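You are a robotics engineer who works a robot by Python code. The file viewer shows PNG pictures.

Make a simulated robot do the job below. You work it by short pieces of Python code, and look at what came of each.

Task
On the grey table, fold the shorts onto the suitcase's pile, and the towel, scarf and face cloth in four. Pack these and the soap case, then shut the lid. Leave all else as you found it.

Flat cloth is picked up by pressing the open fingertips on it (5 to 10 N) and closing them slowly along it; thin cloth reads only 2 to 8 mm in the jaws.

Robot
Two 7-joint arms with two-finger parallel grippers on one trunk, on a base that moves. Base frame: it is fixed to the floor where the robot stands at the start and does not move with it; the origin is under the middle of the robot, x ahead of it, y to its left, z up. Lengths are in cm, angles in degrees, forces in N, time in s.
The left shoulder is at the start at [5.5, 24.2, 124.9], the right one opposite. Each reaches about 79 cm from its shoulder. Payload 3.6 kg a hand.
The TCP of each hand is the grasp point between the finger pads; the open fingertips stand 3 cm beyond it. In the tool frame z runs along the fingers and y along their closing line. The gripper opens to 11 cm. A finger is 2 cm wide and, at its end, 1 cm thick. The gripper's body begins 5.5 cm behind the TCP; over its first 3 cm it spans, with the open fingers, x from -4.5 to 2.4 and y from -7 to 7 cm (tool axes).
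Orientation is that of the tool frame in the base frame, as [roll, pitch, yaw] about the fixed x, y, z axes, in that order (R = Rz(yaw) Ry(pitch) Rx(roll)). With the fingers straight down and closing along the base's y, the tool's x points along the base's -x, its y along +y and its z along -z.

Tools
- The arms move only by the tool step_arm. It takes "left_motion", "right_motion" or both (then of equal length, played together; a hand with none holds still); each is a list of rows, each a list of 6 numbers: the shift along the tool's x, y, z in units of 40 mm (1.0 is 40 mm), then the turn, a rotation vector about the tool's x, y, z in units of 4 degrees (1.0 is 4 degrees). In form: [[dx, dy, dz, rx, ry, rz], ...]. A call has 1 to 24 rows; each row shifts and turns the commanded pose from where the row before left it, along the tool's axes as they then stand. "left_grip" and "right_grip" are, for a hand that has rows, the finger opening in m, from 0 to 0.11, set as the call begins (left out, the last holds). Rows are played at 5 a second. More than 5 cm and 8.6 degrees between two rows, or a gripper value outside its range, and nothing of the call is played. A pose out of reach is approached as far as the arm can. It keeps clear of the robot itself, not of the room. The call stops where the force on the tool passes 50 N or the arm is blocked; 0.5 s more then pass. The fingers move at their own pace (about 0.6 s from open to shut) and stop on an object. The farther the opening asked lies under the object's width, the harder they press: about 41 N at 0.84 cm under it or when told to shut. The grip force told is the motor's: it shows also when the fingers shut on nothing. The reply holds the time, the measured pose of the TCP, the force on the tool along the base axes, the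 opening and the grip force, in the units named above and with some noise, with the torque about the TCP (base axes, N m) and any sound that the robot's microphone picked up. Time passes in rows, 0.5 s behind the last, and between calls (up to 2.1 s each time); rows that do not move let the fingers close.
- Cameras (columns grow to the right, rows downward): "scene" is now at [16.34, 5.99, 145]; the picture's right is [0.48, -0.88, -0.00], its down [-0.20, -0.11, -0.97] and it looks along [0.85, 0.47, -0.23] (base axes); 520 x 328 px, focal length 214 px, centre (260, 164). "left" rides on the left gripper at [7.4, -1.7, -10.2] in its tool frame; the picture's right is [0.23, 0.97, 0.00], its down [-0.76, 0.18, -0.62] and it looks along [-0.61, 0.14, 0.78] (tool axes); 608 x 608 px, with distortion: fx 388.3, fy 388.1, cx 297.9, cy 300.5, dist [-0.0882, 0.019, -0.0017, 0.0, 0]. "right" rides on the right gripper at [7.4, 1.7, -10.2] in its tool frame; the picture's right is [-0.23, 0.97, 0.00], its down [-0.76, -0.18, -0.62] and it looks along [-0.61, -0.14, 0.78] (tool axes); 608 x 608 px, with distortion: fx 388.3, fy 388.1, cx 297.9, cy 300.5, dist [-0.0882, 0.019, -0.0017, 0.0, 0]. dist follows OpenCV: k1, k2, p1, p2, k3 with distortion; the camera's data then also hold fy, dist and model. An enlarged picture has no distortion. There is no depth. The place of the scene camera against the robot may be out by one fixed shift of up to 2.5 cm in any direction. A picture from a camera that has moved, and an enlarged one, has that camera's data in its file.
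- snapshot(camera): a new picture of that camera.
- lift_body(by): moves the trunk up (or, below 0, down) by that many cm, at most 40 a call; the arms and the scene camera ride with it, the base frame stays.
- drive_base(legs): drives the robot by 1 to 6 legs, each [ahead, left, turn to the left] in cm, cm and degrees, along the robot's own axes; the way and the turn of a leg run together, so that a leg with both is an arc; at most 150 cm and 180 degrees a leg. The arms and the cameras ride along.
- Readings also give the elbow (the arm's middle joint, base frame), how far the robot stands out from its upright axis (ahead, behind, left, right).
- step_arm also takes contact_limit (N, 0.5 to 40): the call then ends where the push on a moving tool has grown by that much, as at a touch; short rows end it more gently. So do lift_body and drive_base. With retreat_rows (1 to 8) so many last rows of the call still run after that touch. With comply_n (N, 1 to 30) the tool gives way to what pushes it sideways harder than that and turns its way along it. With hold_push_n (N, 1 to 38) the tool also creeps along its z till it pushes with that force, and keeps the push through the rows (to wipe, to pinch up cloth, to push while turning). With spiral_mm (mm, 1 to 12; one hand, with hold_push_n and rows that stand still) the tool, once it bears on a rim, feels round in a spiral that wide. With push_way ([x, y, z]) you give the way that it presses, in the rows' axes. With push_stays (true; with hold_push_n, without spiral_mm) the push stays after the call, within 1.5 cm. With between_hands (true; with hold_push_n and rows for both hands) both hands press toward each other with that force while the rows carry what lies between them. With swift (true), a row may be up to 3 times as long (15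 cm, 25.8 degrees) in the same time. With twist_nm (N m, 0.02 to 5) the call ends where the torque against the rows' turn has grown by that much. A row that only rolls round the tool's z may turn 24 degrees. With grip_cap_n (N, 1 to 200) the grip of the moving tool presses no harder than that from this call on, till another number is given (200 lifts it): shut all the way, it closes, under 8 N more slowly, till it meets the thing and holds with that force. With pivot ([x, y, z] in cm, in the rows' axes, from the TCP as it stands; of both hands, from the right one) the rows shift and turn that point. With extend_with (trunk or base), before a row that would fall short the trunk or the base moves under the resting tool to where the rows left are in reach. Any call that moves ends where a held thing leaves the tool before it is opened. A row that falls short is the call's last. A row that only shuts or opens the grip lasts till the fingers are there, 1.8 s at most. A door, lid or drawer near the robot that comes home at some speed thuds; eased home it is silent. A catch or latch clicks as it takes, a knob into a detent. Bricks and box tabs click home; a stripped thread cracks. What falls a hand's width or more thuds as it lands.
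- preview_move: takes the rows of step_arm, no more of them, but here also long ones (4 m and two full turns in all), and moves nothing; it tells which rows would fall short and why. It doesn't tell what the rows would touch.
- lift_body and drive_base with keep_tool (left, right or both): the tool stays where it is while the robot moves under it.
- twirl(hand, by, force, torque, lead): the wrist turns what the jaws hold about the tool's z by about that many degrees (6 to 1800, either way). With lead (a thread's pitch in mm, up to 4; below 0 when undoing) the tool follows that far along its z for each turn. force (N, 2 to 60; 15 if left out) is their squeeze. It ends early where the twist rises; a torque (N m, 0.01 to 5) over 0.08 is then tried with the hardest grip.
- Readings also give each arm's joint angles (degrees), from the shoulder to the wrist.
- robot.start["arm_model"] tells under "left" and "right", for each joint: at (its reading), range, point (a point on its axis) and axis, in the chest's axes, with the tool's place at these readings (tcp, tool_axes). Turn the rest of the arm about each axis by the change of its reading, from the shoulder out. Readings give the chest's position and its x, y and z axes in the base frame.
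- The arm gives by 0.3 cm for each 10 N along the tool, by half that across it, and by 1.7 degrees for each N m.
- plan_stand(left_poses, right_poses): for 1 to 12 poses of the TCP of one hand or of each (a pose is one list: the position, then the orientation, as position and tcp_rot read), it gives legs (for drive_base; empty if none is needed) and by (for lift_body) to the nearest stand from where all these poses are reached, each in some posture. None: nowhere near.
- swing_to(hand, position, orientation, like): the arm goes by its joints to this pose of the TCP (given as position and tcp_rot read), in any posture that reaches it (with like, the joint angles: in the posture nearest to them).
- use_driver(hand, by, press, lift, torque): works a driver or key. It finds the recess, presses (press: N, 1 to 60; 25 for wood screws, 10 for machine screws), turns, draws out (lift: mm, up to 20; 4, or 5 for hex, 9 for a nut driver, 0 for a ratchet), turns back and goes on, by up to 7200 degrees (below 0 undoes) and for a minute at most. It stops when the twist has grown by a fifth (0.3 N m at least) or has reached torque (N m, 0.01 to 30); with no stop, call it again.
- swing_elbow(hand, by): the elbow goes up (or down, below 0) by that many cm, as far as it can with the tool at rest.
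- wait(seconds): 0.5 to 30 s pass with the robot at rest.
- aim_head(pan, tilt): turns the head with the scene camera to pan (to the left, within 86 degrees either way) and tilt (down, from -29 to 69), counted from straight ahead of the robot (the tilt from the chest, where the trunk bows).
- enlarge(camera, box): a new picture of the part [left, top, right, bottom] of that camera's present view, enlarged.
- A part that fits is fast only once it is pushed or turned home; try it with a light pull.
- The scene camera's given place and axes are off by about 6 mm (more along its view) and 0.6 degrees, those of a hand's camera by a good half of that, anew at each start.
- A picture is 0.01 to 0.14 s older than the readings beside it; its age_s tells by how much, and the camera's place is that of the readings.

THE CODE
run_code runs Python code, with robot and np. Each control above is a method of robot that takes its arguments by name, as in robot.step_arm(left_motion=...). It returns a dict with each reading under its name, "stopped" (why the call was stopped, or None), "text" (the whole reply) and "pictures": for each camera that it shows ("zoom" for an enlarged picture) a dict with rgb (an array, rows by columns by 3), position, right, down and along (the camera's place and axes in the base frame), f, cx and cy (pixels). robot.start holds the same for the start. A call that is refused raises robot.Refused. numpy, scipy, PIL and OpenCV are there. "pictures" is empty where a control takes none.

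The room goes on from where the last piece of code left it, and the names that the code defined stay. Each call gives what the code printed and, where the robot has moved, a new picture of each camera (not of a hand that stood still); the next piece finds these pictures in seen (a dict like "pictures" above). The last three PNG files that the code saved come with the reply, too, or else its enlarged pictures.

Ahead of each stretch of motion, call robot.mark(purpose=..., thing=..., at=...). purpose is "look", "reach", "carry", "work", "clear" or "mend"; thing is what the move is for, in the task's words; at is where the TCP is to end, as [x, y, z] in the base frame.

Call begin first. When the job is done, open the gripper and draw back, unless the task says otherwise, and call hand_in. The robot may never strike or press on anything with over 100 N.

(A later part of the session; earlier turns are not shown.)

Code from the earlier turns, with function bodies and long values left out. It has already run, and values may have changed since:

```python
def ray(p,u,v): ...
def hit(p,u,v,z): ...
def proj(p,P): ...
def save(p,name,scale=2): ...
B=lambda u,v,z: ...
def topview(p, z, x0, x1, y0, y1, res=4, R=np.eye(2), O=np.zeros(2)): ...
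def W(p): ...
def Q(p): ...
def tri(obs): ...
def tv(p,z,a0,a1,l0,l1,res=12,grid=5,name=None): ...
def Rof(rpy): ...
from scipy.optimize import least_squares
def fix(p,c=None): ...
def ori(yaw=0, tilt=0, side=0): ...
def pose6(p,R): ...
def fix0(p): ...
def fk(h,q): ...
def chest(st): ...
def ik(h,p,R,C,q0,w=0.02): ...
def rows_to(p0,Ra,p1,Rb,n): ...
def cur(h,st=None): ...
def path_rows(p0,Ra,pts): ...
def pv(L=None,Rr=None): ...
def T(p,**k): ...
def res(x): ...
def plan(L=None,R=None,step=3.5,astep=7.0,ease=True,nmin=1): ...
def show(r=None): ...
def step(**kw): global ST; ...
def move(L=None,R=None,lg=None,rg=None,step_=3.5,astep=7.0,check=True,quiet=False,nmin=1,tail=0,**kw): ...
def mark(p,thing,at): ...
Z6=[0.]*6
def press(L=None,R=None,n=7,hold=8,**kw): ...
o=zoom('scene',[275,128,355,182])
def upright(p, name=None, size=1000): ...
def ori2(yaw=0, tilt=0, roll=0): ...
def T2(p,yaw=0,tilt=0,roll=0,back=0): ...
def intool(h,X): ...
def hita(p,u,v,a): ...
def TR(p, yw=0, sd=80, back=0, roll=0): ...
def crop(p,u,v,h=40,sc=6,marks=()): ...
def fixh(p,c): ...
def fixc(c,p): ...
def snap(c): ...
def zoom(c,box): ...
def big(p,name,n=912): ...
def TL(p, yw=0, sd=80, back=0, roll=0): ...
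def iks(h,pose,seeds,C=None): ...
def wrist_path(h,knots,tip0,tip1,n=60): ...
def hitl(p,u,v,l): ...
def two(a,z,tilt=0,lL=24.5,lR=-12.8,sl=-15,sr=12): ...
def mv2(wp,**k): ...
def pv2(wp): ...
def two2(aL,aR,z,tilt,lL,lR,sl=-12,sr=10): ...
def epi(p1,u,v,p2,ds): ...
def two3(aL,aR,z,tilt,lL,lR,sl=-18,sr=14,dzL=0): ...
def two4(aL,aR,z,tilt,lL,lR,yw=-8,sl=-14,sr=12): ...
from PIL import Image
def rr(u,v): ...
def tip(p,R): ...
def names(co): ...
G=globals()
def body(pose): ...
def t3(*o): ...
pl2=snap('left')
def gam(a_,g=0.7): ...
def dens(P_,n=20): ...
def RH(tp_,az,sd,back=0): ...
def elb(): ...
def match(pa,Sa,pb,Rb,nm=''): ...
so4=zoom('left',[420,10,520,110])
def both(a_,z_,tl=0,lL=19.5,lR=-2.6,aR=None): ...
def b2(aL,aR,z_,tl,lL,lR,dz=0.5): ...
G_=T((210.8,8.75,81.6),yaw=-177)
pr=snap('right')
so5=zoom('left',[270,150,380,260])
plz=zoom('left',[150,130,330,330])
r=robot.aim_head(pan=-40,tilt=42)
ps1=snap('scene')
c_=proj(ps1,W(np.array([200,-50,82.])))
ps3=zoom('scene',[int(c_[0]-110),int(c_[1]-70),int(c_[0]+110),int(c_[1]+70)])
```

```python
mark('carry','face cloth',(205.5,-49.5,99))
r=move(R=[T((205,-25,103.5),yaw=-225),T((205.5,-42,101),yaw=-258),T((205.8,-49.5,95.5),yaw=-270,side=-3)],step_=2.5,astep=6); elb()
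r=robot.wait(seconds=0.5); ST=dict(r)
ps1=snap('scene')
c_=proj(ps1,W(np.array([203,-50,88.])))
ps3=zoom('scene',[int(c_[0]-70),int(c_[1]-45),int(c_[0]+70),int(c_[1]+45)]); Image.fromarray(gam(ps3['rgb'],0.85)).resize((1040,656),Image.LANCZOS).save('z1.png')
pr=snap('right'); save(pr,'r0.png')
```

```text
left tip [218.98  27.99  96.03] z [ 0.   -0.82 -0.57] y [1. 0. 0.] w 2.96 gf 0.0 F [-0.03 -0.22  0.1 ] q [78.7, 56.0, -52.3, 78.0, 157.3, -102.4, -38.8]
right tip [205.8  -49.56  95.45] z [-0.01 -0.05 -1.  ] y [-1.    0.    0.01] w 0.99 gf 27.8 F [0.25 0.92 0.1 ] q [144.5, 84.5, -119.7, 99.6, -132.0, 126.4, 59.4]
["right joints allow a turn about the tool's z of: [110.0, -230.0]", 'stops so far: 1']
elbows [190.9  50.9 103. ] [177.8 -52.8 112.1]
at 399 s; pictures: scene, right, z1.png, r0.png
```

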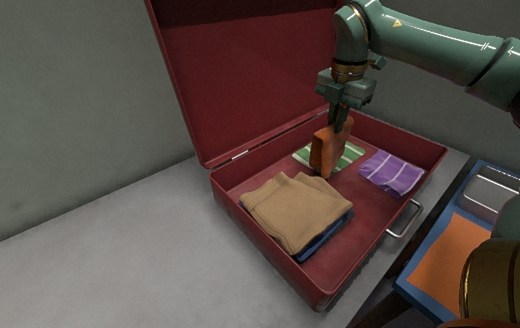

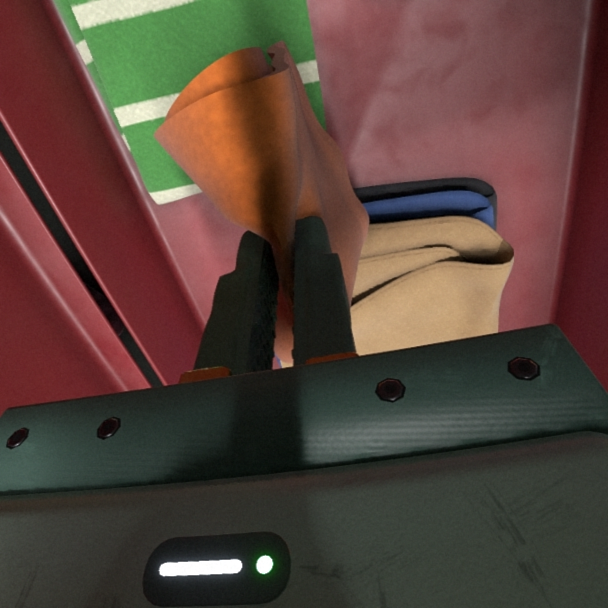

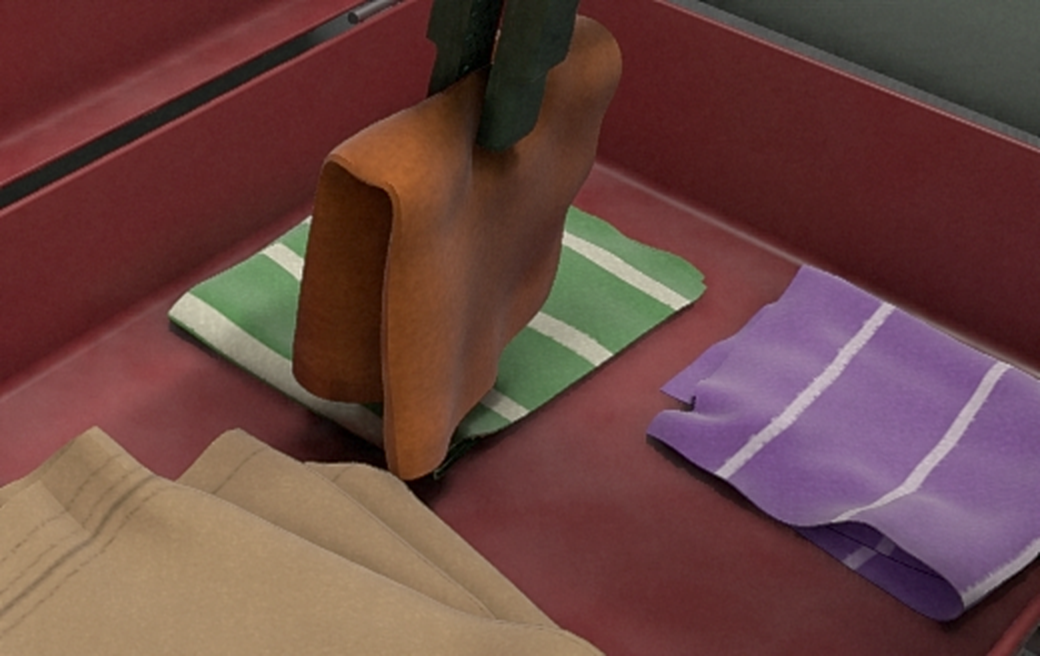

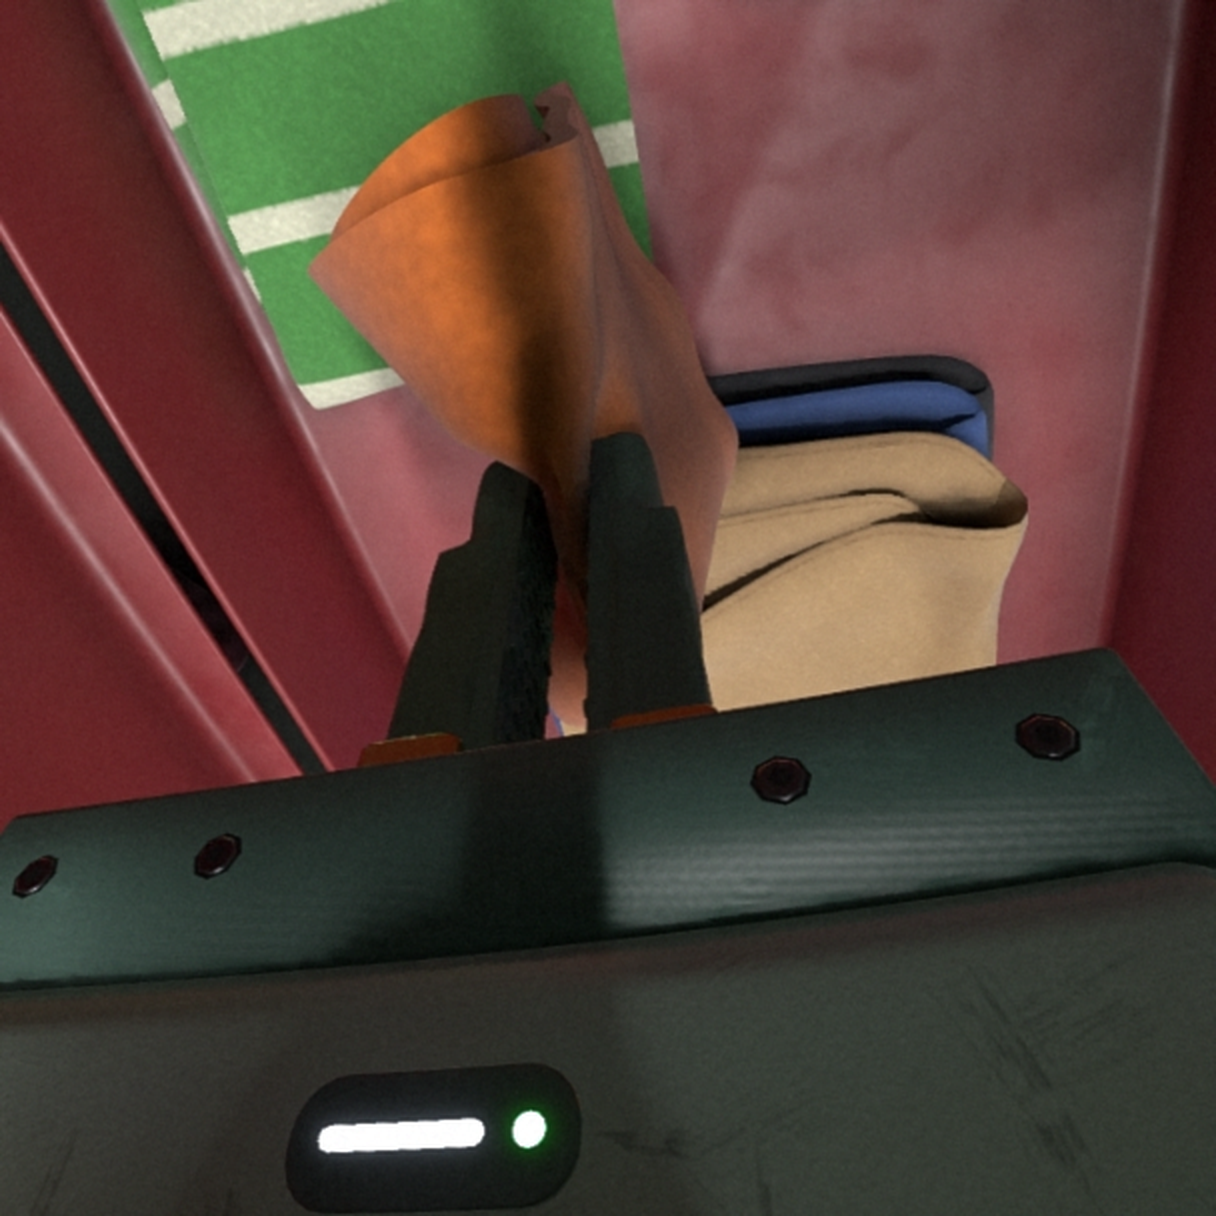

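```python
print('near half left corner',t3((ps3,410/2,478/2),(pr,737/2,440/2)))
print('near half right corner',t3((ps3,548/2,300/2),(pr,566/2,84/2)))
print('pile base',Q(hit(pr,750/2,370/2,80.9)),Q(hit(pr,940/2,356/2,80.9)))
print('shorts edge',Q(hit(pr,750/2,447/2,83.6)),Q(hit(pr,930/2,433/2,83.6)), Q(hit(pr,1027/2,510/2,85)))
print('towel',Q(hit(pr,650/2,255/2,81)),Q(hit(pr,315/2,408/2,81.5)))
```

```text
near half left corner (array([202.17, -44.31,  84.54]), [0.51, 0.51])
near half right corner (array([204.91, -55.83,  85.15]), [0.09, 0.09])
pile base [200.58 -45.47  80.9 ] [193.59 -44.55  80.9 ]
shorts edge [201.21 -43.71  83.6 ] [194.88 -42.9   83.6 ] [191.82 -39.87  85.  ]
towel [203.44 -50.26  81.  ] [216.69 -47.89  81.5 ]
at 399 s; pictures: none, as the robot has not moved
```

```python
l_=-51.0
Rw=[T((205.6,l_,92.2),yaw=-270,side=-3),T((203.6,l_,90.9),yaw=-270,side=-3,tilt=4),T((200,l_,90.0),yaw=-270,side=-3,tilt=10),T((196,l_,88.0),yaw=-270,side=-3,tilt=15),T((192.8,l_,85.3),yaw=-270,side=-3,tilt=13),T((190.9,l_,83.6),yaw=-270,side=-3,tilt=8)]
mark('carry','face cloth',Rw[-1][0])
r=move(R=Rw,step_=1.0,astep=3); elb()
ps1=snap('scene')
c_=proj(ps1,W(np.array([195,-52,83.])))
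ps3=zoom('scene',[int(c_[0]-60),int(c_[1]-38),int(c_[0]+60),int(c_[1]+38)]); Image.fromarray(gam(ps3['rgb'],0.85)).resize((1040,656),Image.LANCZOS).save('z1.png')
pr=snap('right'); save(pr,'r0.png')
```

```text
left tip [218.97  28.01  96.03] z [ 0.   -0.82 -0.57] y [1. 0. 0.] w 2.96 gf 0.1 F [-0.19 -0.11  0.1 ] q [78.8, 56.0, -52.3, 78.0, 157.3, -102.4, -38.8]
right tip [190.98 -51.13  83.65] z [ 0.15 -0.05 -0.99] y [-0.99 -0.01 -0.15] w 0.99 gf 27.1 F [0.27 0.78 0.4 ] q [131.4, 125.5, -112.7, 127.0, -142.2, 111.6, 56.7]
["right joints allow a turn about the tool's z of: [130.0, -250.0]", 'stops so far: 1']
elbows [190.9  50.9 103. ] [159.1 -49.  101.1]
at 405 s; pictures: scene, right, z1.png, r0.png
```

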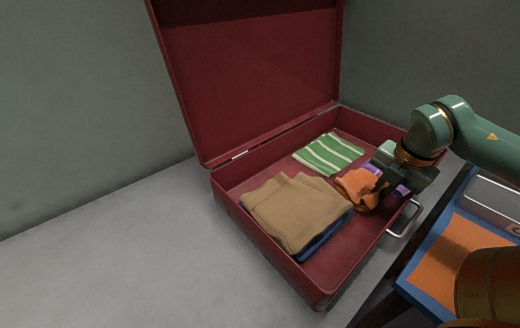

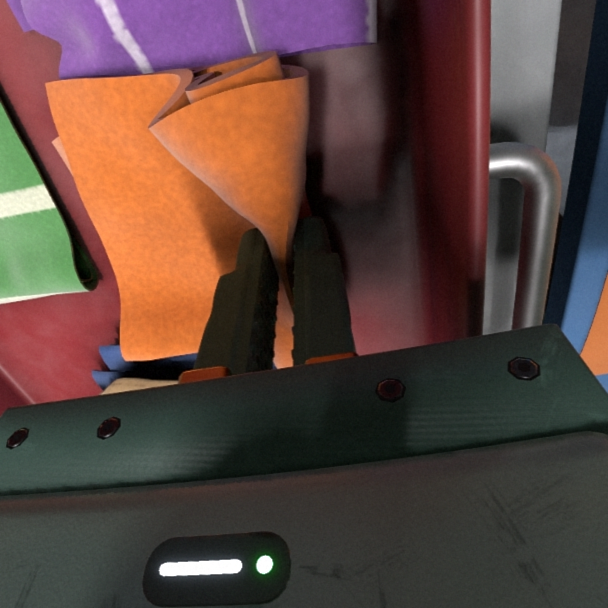

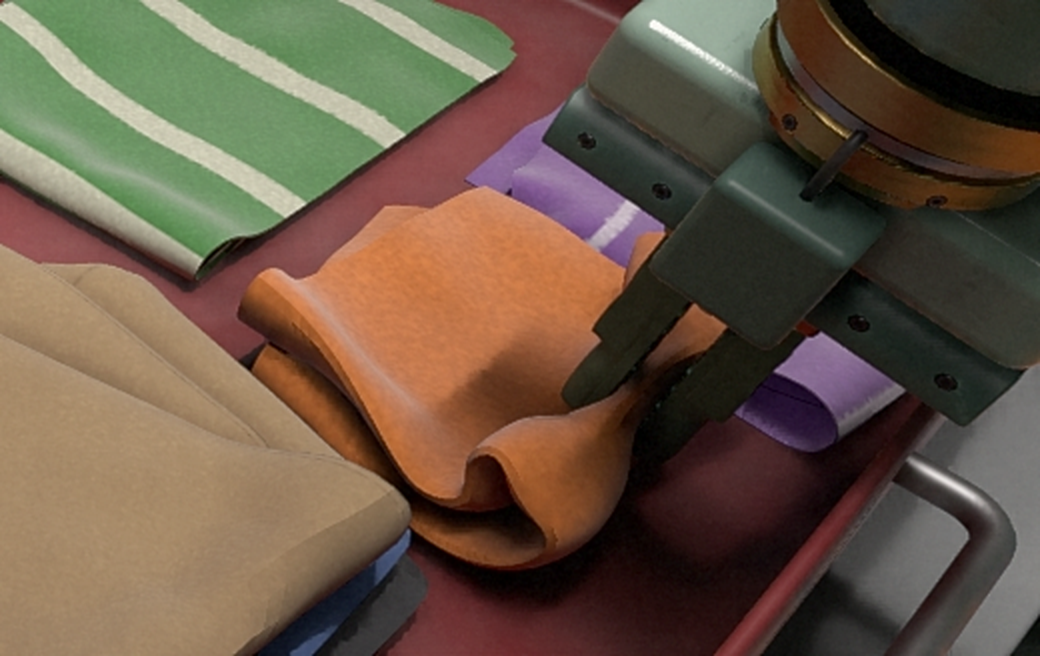

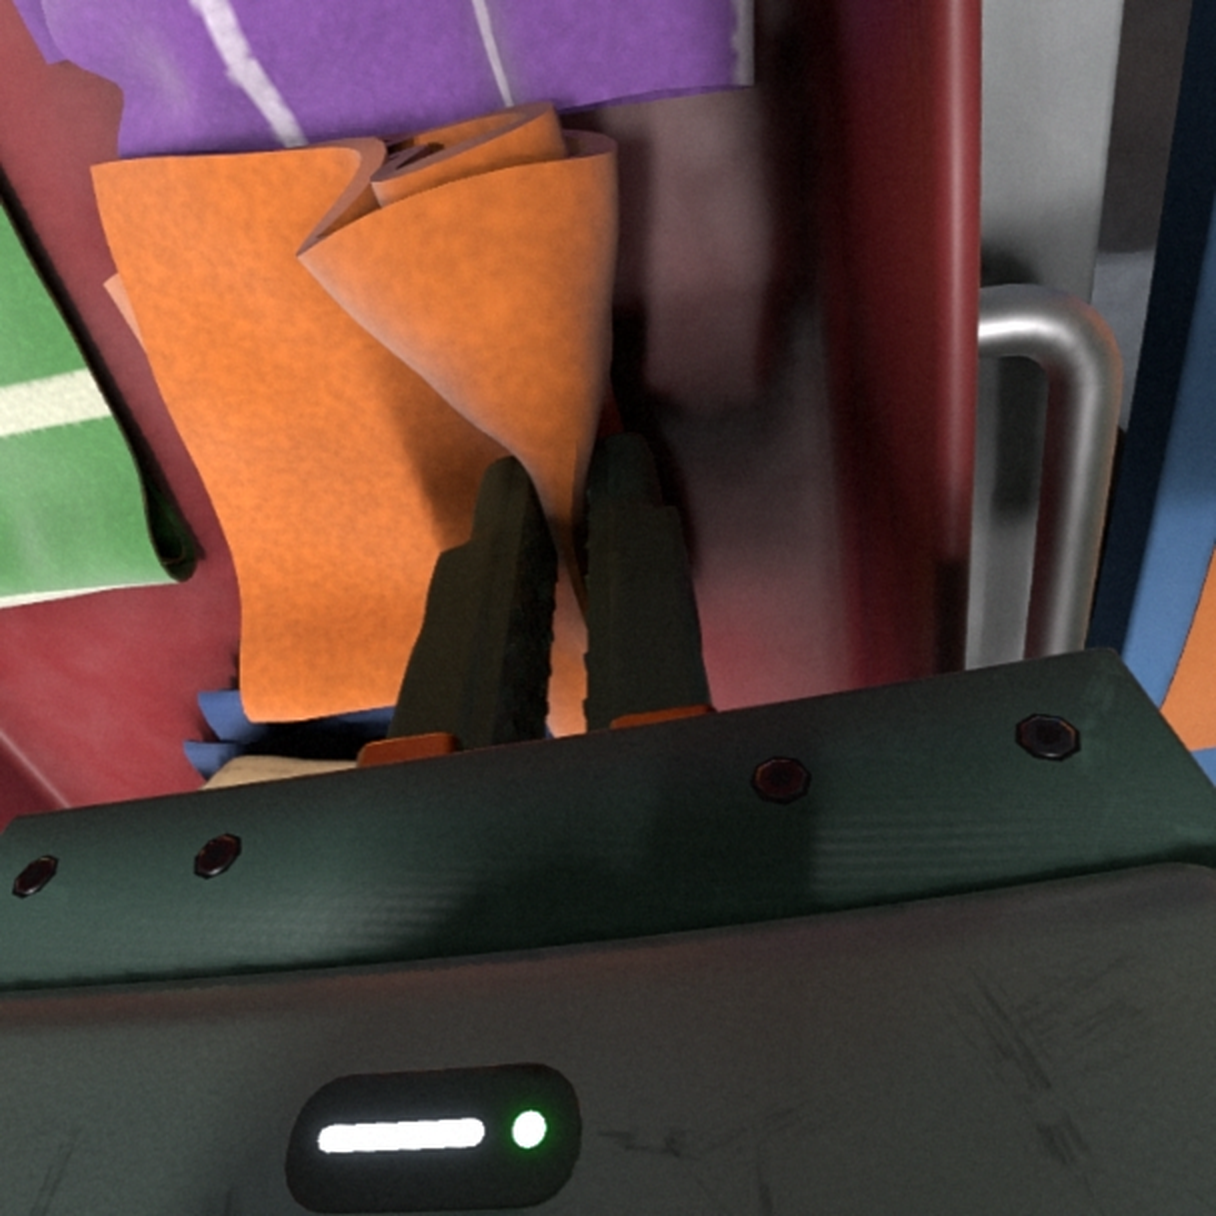

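```python
r=move(R=[T((190.3,l_,83.2),yaw=-270,tilt=5,side=-3)],step_=0.6,contact_limit=8,quiet=True)
mark('clear','face cloth',(188.8,l_,95))
r=move(R=[T((190.2,l_,83.3),yaw=-270,tilt=3,side=-3),T((189.7,l_,83.9),yaw=-270,tilt=0,side=-3),T((189.0,l_,85.8),yaw=-270,tilt=-2,side=-3),T((188.8,l_,91),yaw=-270,tilt=0,side=-3)],rg=2.6,step_=0.8,contact_limit=8); elb()
ps3=zoom('scene',[int(c_[0]-60),int(c_[1]-38),int(c_[0]+60),int(c_[1]+38)]); Image.fromarray(gam(ps3['rgb'],0.85)).resize((1040,656),Image.LANCZOS).save('z1.png')
pr=snap('right'); save(pr,'r0.png')
```

```text
left tip [218.97  28.    96.03] z [ 0.   -0.82 -0.57] y [1. 0. 0.] w 2.96 gf 0.0 F [-0.06 -0.08 -0.2 ] q [78.7, 56.0, -52.3, 78.0, 157.3, -102.4, -38.8]
right tip [188.82 -51.04  90.98] z [-0.   -0.05 -1.  ] y [-1.  0.  0.] w 2.58 gf 0.0 F [0.19 0.83 0.  ] q [118.0, 118.7, -91.4, 126.2, -139.1, 130.2, 50.1]
["right joints allow a turn about the tool's z of: [140.0, -240.0]", 'stops so far: 1']
elbows [190.9  50.9 103. ] [160.6 -50.8 106.4]
at 410 s; pictures: scene, right, z1.png, r0.png
```

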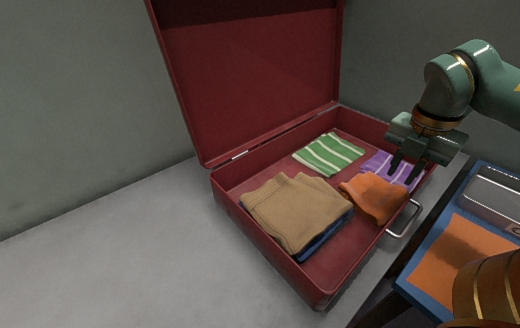

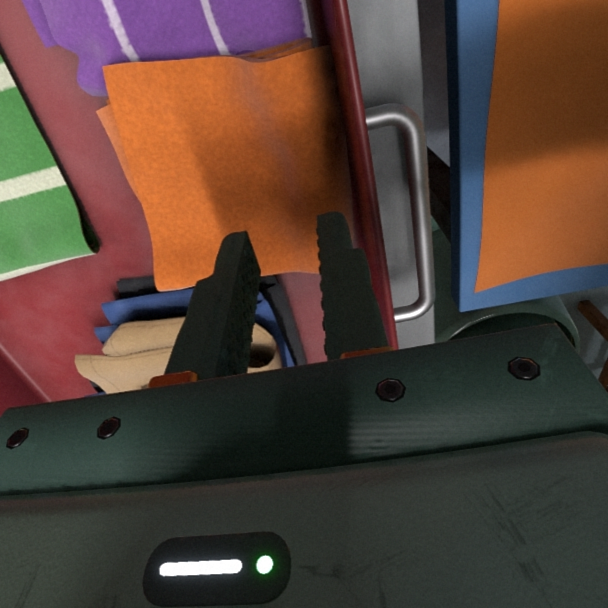

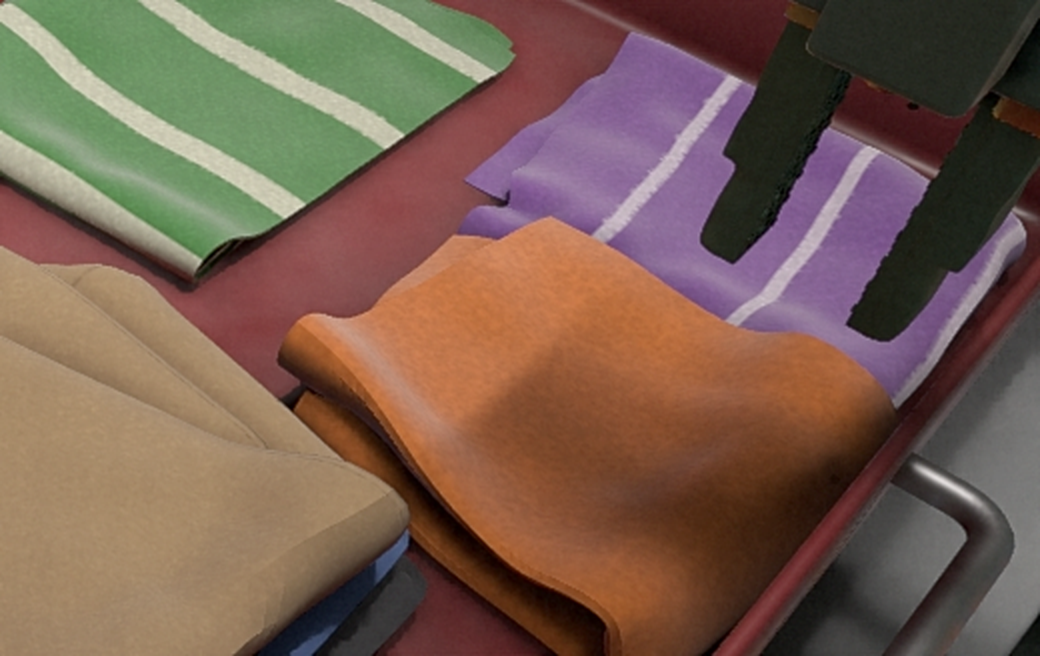

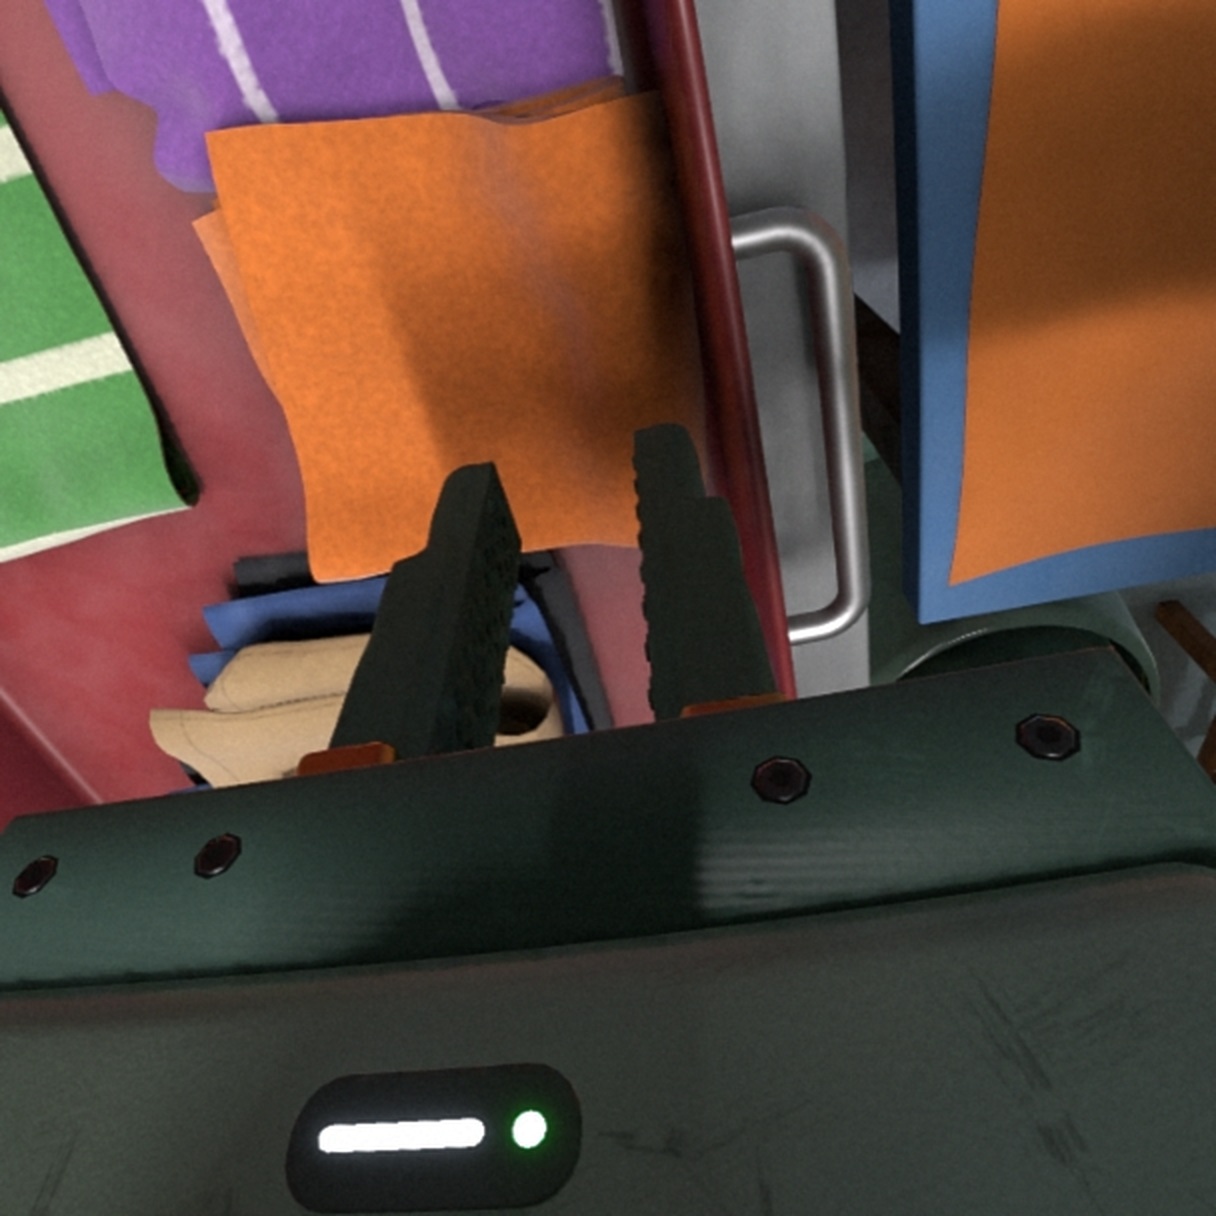

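```python
def cam(p_): return np.round(Q(np.array(p_['position'])),1)
for n_ in ['so1','so2','so3','so4','so5','pl2','pz']:
    print(n_,cam(G[n_]),G[n_]['rgb'].shape,np.round(proj(G[n_],W(np.array([229,-38,82.])))))
def crop(p_,P_,half,name,size=900,g=0.55):
    c_=proj(p_,W(np.array(P_,float))); x0,y0=int(c_[0]-half),int(c_[1]-half)
    Image.fromarray(gam(p_['rgb'],g)).crop((x0,y0,x0+2*half,y0+2*half)).resize((size,size),Image.BICUBIC).save(name)
    return lambda u,v:(x0+(u+0.5)*2*half/size-0.5,y0+(v+0.5)*2*half/size-0.5)
f4=crop(so4,(229,-38,82),220,'c4.png'); f2=crop(pl2,(229,-38,82),60,'c2.png'); f5=crop(so5,(229,-38,82),150,'c5.png')
```

```text
so1 [207.1  36.8 107.6] (900, 900, 3) [499. 323.]
so2 [207.3  28.9 101.2] (900, 900, 3) [505. 406.]
so3 [206.3  27.3 102.6] (608, 608, 3) [272. 144.]
so4 [208.6  19.3 101.9] (608, 608, 3) [270. 293.]
so5 [217.3  42.8  97.4] (608, 608, 3) [249. 322.]
pl2 [217.7  -1.4  92.8] (608, 608, 3) [146. 256.]
pz [209.5  43.9  97.6] (608, 608, 3) [136. 399.]
at 410 s; pictures: c4.png, c2.png, c5.png
```

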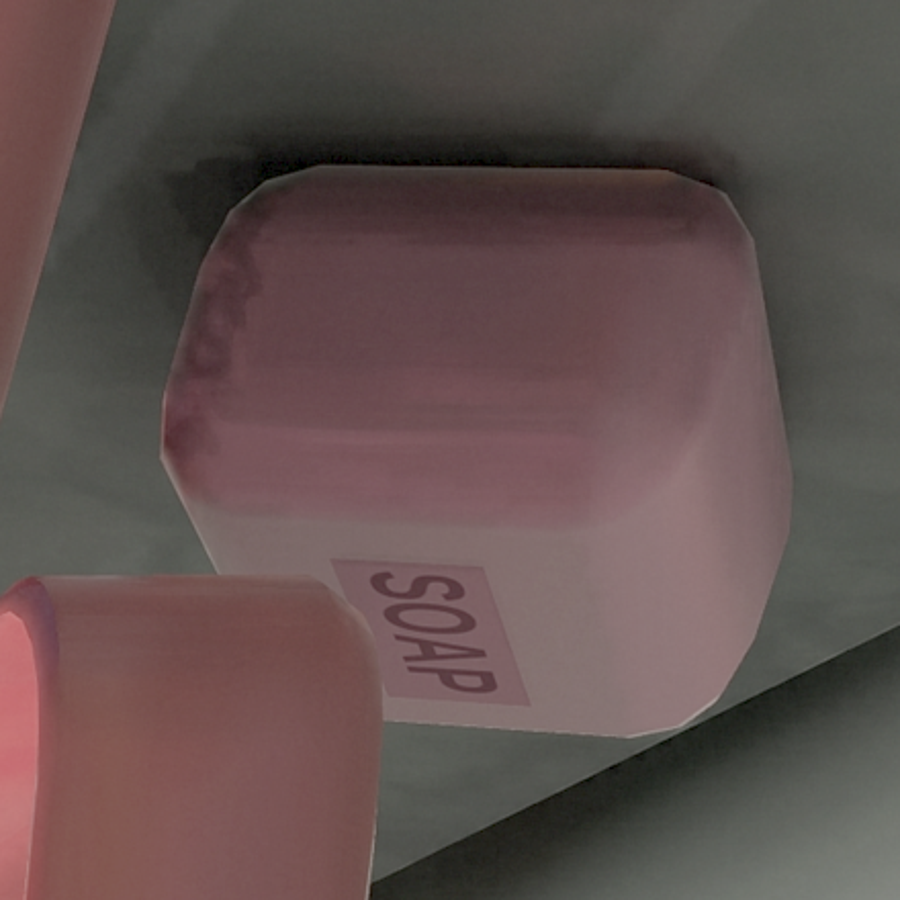

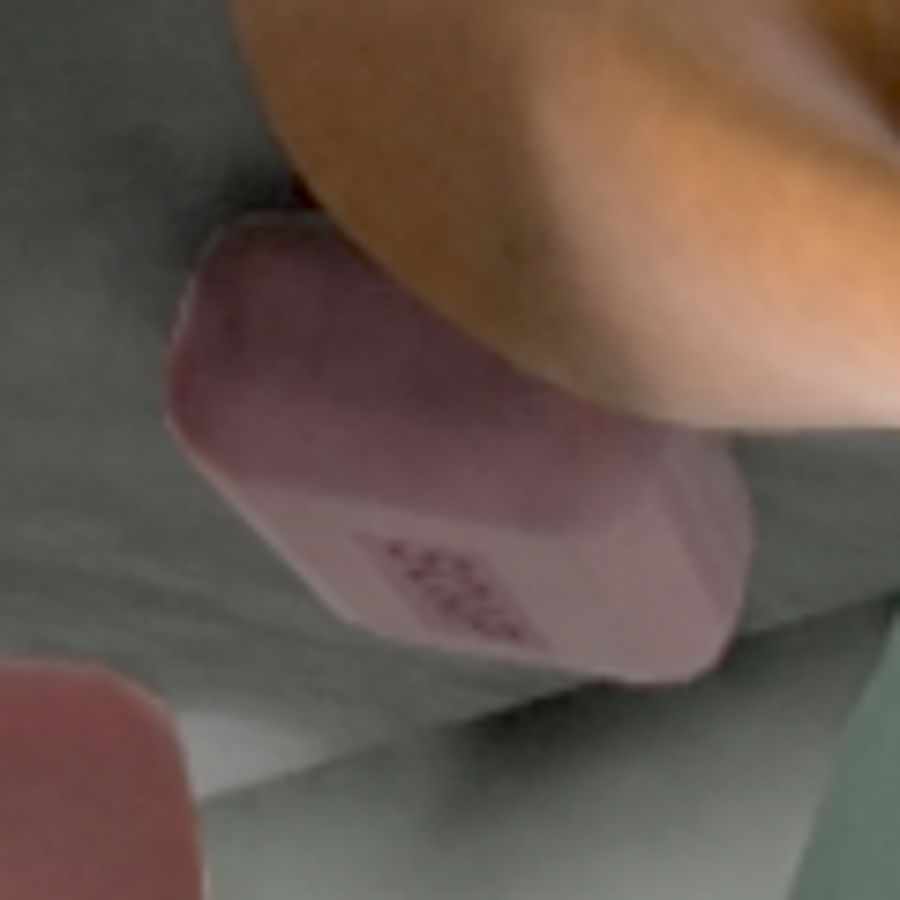

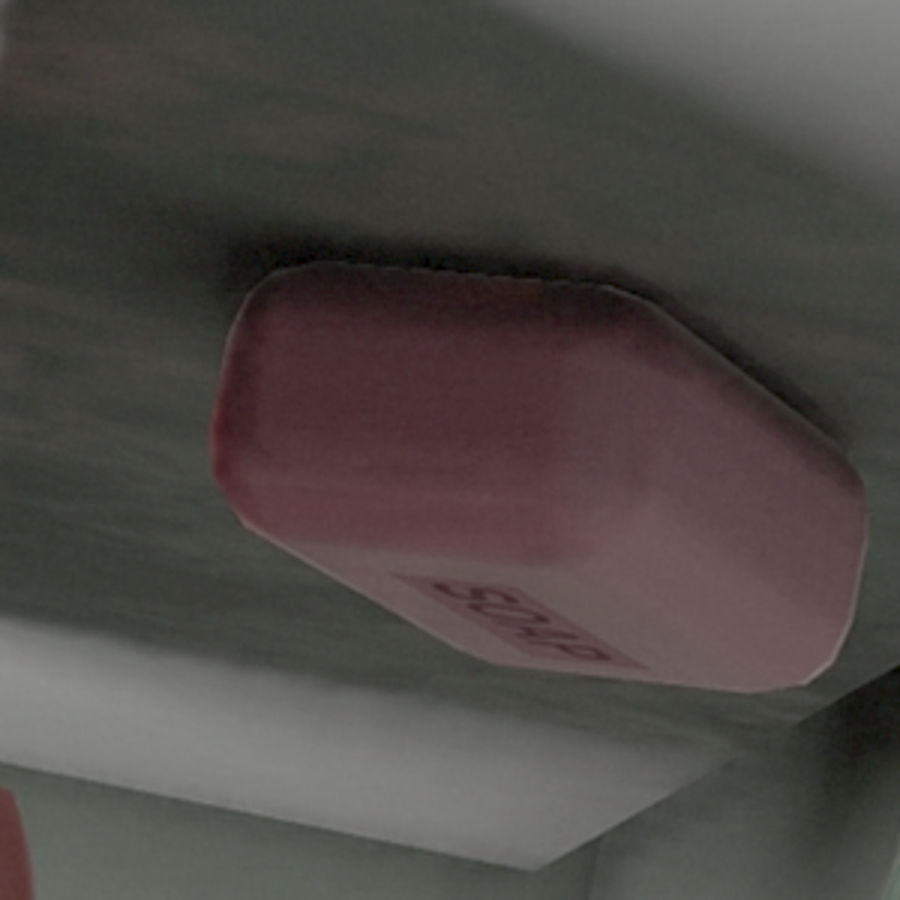

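```python
S4=[(325,166),(500,168),(670,171),(725,195),(752,240),(775,380),(792,480),(778,570),(755,635),(720,698),(682,728),(630,736),(500,728),(390,721),(215,568),(162,452),(165,398),(200,278),(230,212),(265,182)]
S2=[(250,212),(215,232),(190,290),(168,370),(170,420),(205,468),(280,548),(345,620),(420,645),(530,665),(640,684),(690,680),(725,645),(745,580),(752,520),(735,460)]
S5=[(320,262),(460,272),(600,285),(650,305),(750,375),(840,445),(865,490),(862,560),(850,625),(830,668),(800,686),(750,692),(620,680),(490,662),(370,595),(245,525),(215,475),(212,430),(228,335),(250,290),(280,268)]
rays=[]
for p_,f_,S_ in((so4,f4,S4),(pl2,f2,S2),(so5,f5,S5)):
    o_=Q(np.array(p_['position']))
    for u,v in S_:
        X=Q(hit(p_,*f_(u,v),81.5)); d_=(X-o_); rays.append((X,d_/np.linalg.norm(d_),id(p_)))
ids=[id(so4),id(pl2),id(so5)]
ts=np.linspace(-16,16,321)
def res(x_):
    a_,l_,yw,L_,W_,H_,r_=x_[:7]; c,s=np.cos(np.radians(yw)),np.sin(np.radians(yw))
    Rb=np.array([[c,s,0],[-s,c,0],[0,0,1]]); out=[]
    for X,d_,i_ in rays:
        k=ids.index(i_); off=np.array([x_[7+2*k],0,x_[8+2*k]])
        Pn=(X+off+ts[:,None]*d_-np.array([a_,l_,79.9+H_/2]))@Rb.T
        q=np.abs(Pn)-(np.array([L_,W_,H_])/2-r_)
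        sd=np.linalg.norm(np.maximum(q,0),axis=1)+np.minimum(q.max(1),0)-r_
        out.append(sd.min())
    return np.r_[out,0.3*x_[7:]]
sol=least_squares(res,[229,-38,-60,10,6.5,3.5,1]+[0]*6); print(np.round(sol.x,2),np.abs(sol.fun).max())
# label corners
print(t3((so4,*f4(333,559)),(so5,*f5(392,573)),(pl2,*f2(358,533))), t3((so4,*f4(530,706)),(so5,*f5(652,669)),(pl2,*f2(552,650))))
pl=snap('left'); plz=zoom('left',[230,130,430,330]); Image.fromarray(gam(plz['rgb'],0.7)).resize((1216,1216),Image.LANCZOS).rotate(180).save('l1.png')
```

```text
[230.29 -39.97 -56.86   9.4    6.08   3.5    1.09   0.1    0.26   0.22   0.28  -0.32  -0.11] 0.0972033458263397
(array([228.44, -39.06,  83.18]), [0.2, 0.36, 0.17]) (array([232.72, -42.75,  83.04]), [0.18, 0.41, 0.27])
at 410 s; pictures: l1.png
```

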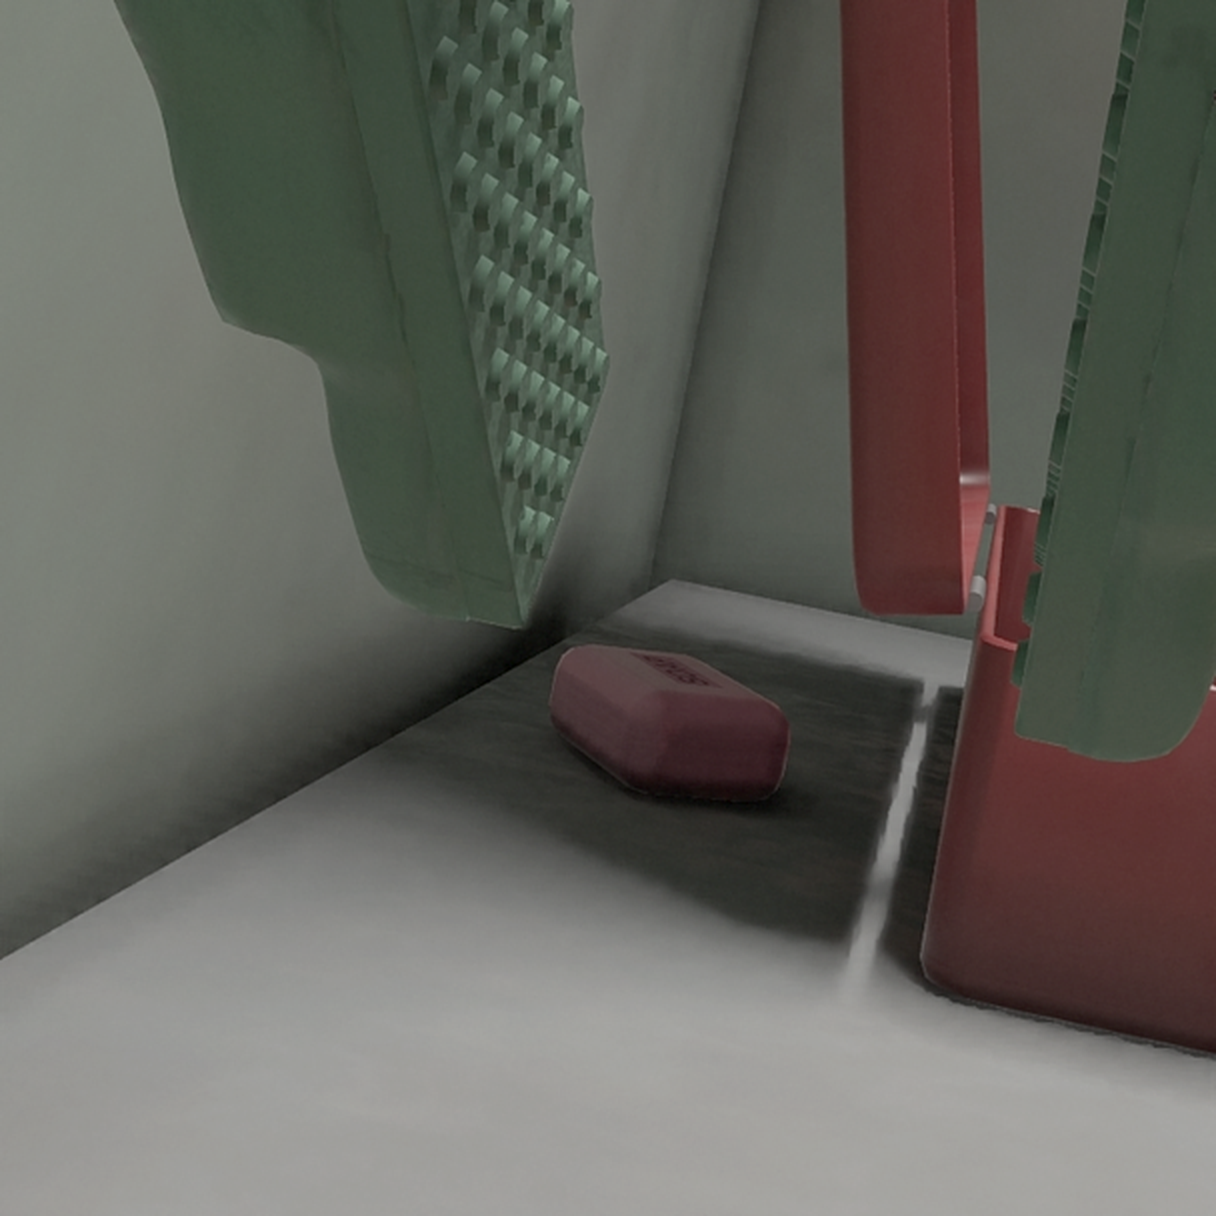

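```python
for nm,(u,v) in dict(lidlow=(868,612),lidb1=(855,570),lidb2=(846,250),lidb3=(842,5),lidf0=(962,612),lidf1=(960,480),lidf2=(949,5),case=(985,640),case0=(922,965)).items():
    print(nm,np.round(hitl(plz,*rr(u,v),-21.0),2))
print('table edge',Q(hit(plz,*rr(0,958),79.9)),Q(hit(plz,*rr(400,733),79.9)),Q(hit(plz,*rr(672,580),79.9)))
o_=Q(np.array(plz['position']))
for u,v in((760,10),(700,290),(650,590)):
    print([np.round(hitl(plz,*rr(u,v),l0),1) for l0 in(-80,-90,-100)])
pl=snap('left'); upright(pl,'l0.png',1000)
```

```text
lidlow [222.56 -21.    89.37]
lidb1 [223.12 -21.    90.42]
lidb2 [224.98 -21.    99.04]
lidb3 [226.35 -21.   105.79]
lidf0 [220.03 -21.    89.88]
lidf1 [220.73 -21.    93.39]
lidf2 [223.38 -21.   106.29]
case [219.28 -21.    89.26]
case0 [219.41 -21.    80.37]
table edge [238.93  -6.69  79.9 ] [239.39 -37.19  79.9 ] [240.21 -92.41  79.9 ]
[array([239.1, -80. , 112.5]), array([240.9, -90. , 113.8]), array([ 242.7, -100. ,  115. ])]
[array([239.5, -80. ,  97. ]), array([241.3, -90. ,  97. ]), array([ 243.1, -100. ,   97. ])]
[array([239.2, -80. ,  80.8]), array([241. , -90. ,  79.4]), array([ 242.8, -100. ,   78. ])]
at 410 s; pictures: l0.png
```

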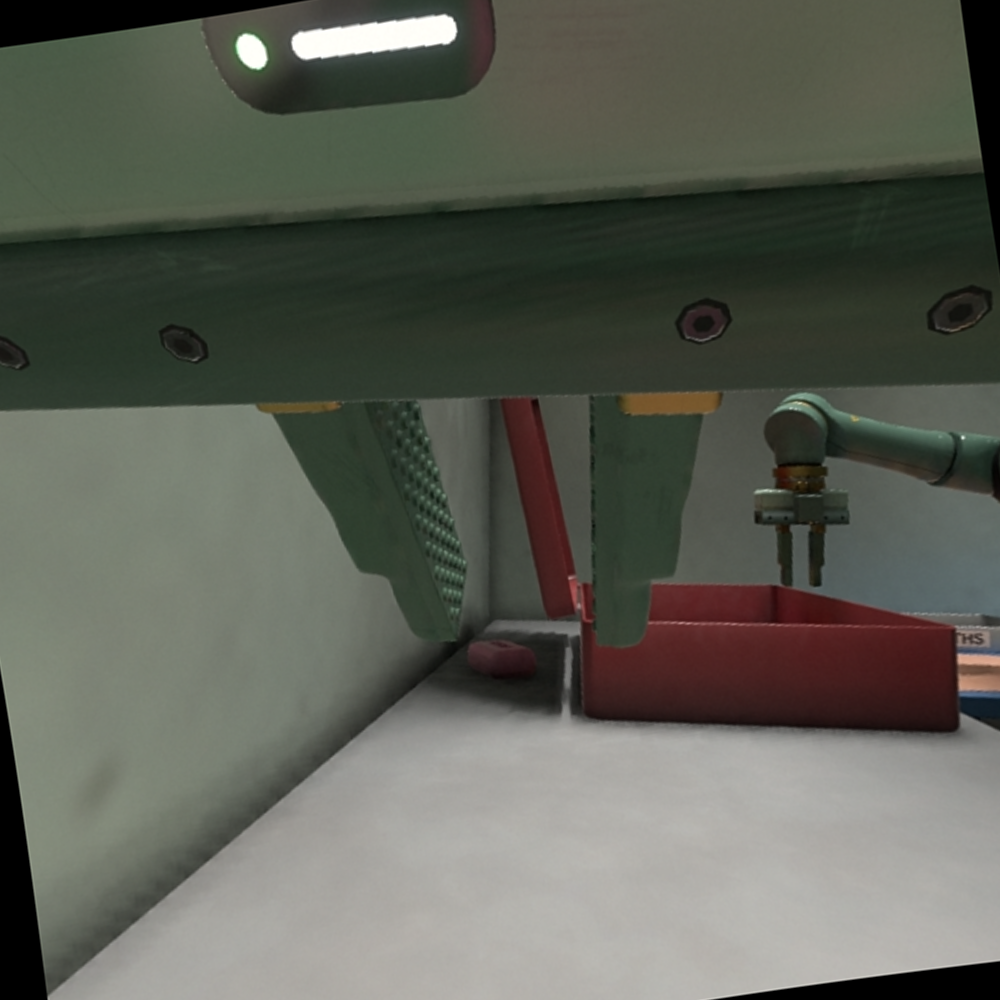

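```python
am=robot.start['arm_model']['left']
print(type(am), am.keys() if isinstance(am,dict) else len(am))
print(am)
print(chest())
o=fk('left',ST['left_joint angles']); print(o)
print(ST['text'][-420:])
```

```text
<class 'dict'> dict_keys(['at', 'range', 'point', 'axis', 'slides', 'tcp', 'tool_axes'])
{'at': [57.01, 66.66, -51.23, 107.6, 117.69, -119.45, 76.38], 'range': [[-66.0, 170.0], [-23.0, 147.0], [-147.0, 147.0], [2.0, 144.0], [-164.0, 164.0], [-164.0, 164.0], [-172.0, 172.0]], 'point': [[1.94, 17.35, 0.02], [1.94, 24.15, 0.03], [5.05, 32.74, -1.99], [15.05, 51.9, -6.3], [24.15, 48.91, -4.98], [39.75, 37.7, -1.17], [40.28, 37.71, -6.65]], 'axis': [[0.0, -1.0, -0.0002], [0.5441, -0.0001, 0.839], [-0.3323, -0.9182, 0.2154], [0.0581, -0.2479, -0.9671], [-0.7968, 0.5721, -0.1945], [-0.8831, -0.2137, 0.4177], [-0.0952, -0.0013, 0.9955]], 'slides': [False, False, False, False, False, False, False], 'tcp': [41.56, 37.73, -20.09], 'tool_axes': [[-0.9954, -0.0108, -0.0952], [-0.0108, 0.9999, 0.0003], [0.0952, 0.0013, -0.9955]]}
Traceback (most recent call last):
  File "code181", line 4, in <module>
    print(chest())
          ~~~~~^^
TypeError: chest() missing 1 required positional argument: 'st'
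at 410 s; pictures: none, as the robot has not moved
```

```python
print(chest(ST))
o=fk('left',ST['left_joint angles']); print(o)
print(ST['text'][-420:])
pr=snap('right'); Image.fromarray(gam(pr['rgb'],0.5)).resize((1216,1216),Image.LANCZOS).save('r0.png')
print([k for k,v in G.items() if isinstance(v,dict) and 'rgb' in v])
print(robot.start['pictures'].keys())
```

```text
(array([170.67,   2.16, 110.02]), array([[ 0.97, -0.  ,  0.24],
       [ 0.  ,  1.  ,  0.  ],
       [-0.24,  0.  ,  0.97]]))
(array([49.75, 28.25, -0.49]), array([[ 0.2 ,  0.97,  0.14],
       [ 0.57,  0.  , -0.82],
       [-0.8 ,  0.24, -0.55]]), array([[ 1.94, 17.35,  0.02],
       [ 1.94, 24.15,  0.03],
       [ 7.07, 31.91, -1.  ],
       [21.27, 48.73, -2.01],
       [30.3 , 48.97,  1.44],
       [47.14, 43.86, 10.03],
       [47.9 , 39.34,  6.98]]), array([[ 0.  , -1.  , -0.  ],
       [ 0.2 , -0.  ,  0.98],
       [-0.55, -0.83,  0.11],
       [ 0.34, -0.34, -0.88],
       [-0.86,  0.26, -0.44],
       [-0.83,  0.1 ,  0.55],
       [-0.14,  0.82,  0.55]]))
-139.1, 130.2, 50.1]
right_elbow: [161.99, 46.3, 106.39]
right joints allow a turn about the tool's z of: [140.0, -240.0]
trunk travel left (down, up): [-21.3, 55.0]
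robot x, y, heading: [133.85, 91.4, 33.3]
stands out: [63.0, 30.0, 56.0, 62.0]
chest position: [141.13, 96.0, 110.02]
chest axes: [[0.81, 0.5369, -0.2361], [-0.5525, 0.8335, 0.0001], [0.1968, 0.1304, 0.9717]]
head pan, tilt: [-40.0, 42.0]
stops so far: 1
['s', 's0', 'z1', 'z2', 'z3', 'sA', 'sB', 'za', 'zb', 'zc', 'pr', 'sD', 'Z2', 'Z1', 'ZB', 'ZC', 'SD', 'p', 'zd', 'ze', 'p2', 'l1', 's2', 'sp', 'g', 'pu', 'ZE', 'lz', 'lu', 'g2', 'lu2', 's1', 'rs', 'r1', 's3', 's4', 'r2', 'r3', 'r4', 's5', 'p0', 'SO1', 'so1', 'l4', 'l4u', 'ps', 'l5', 'l5u', 'SO2', 'so2', 'sf', 'pl', 'pu2', 's6', 'l6', 's7', 'l7', 'sn', 'p1', 'pz', 'pz2', 'pl2', 'pz3', 'ps1', 'ps2', 'pr1', 'ps3', 'plz', 'prz', 'so3', 'so4', 'so5', 'p_']
dict_keys(['scene', 'right', 'left'])
at 410 s; pictures: r0.png
```

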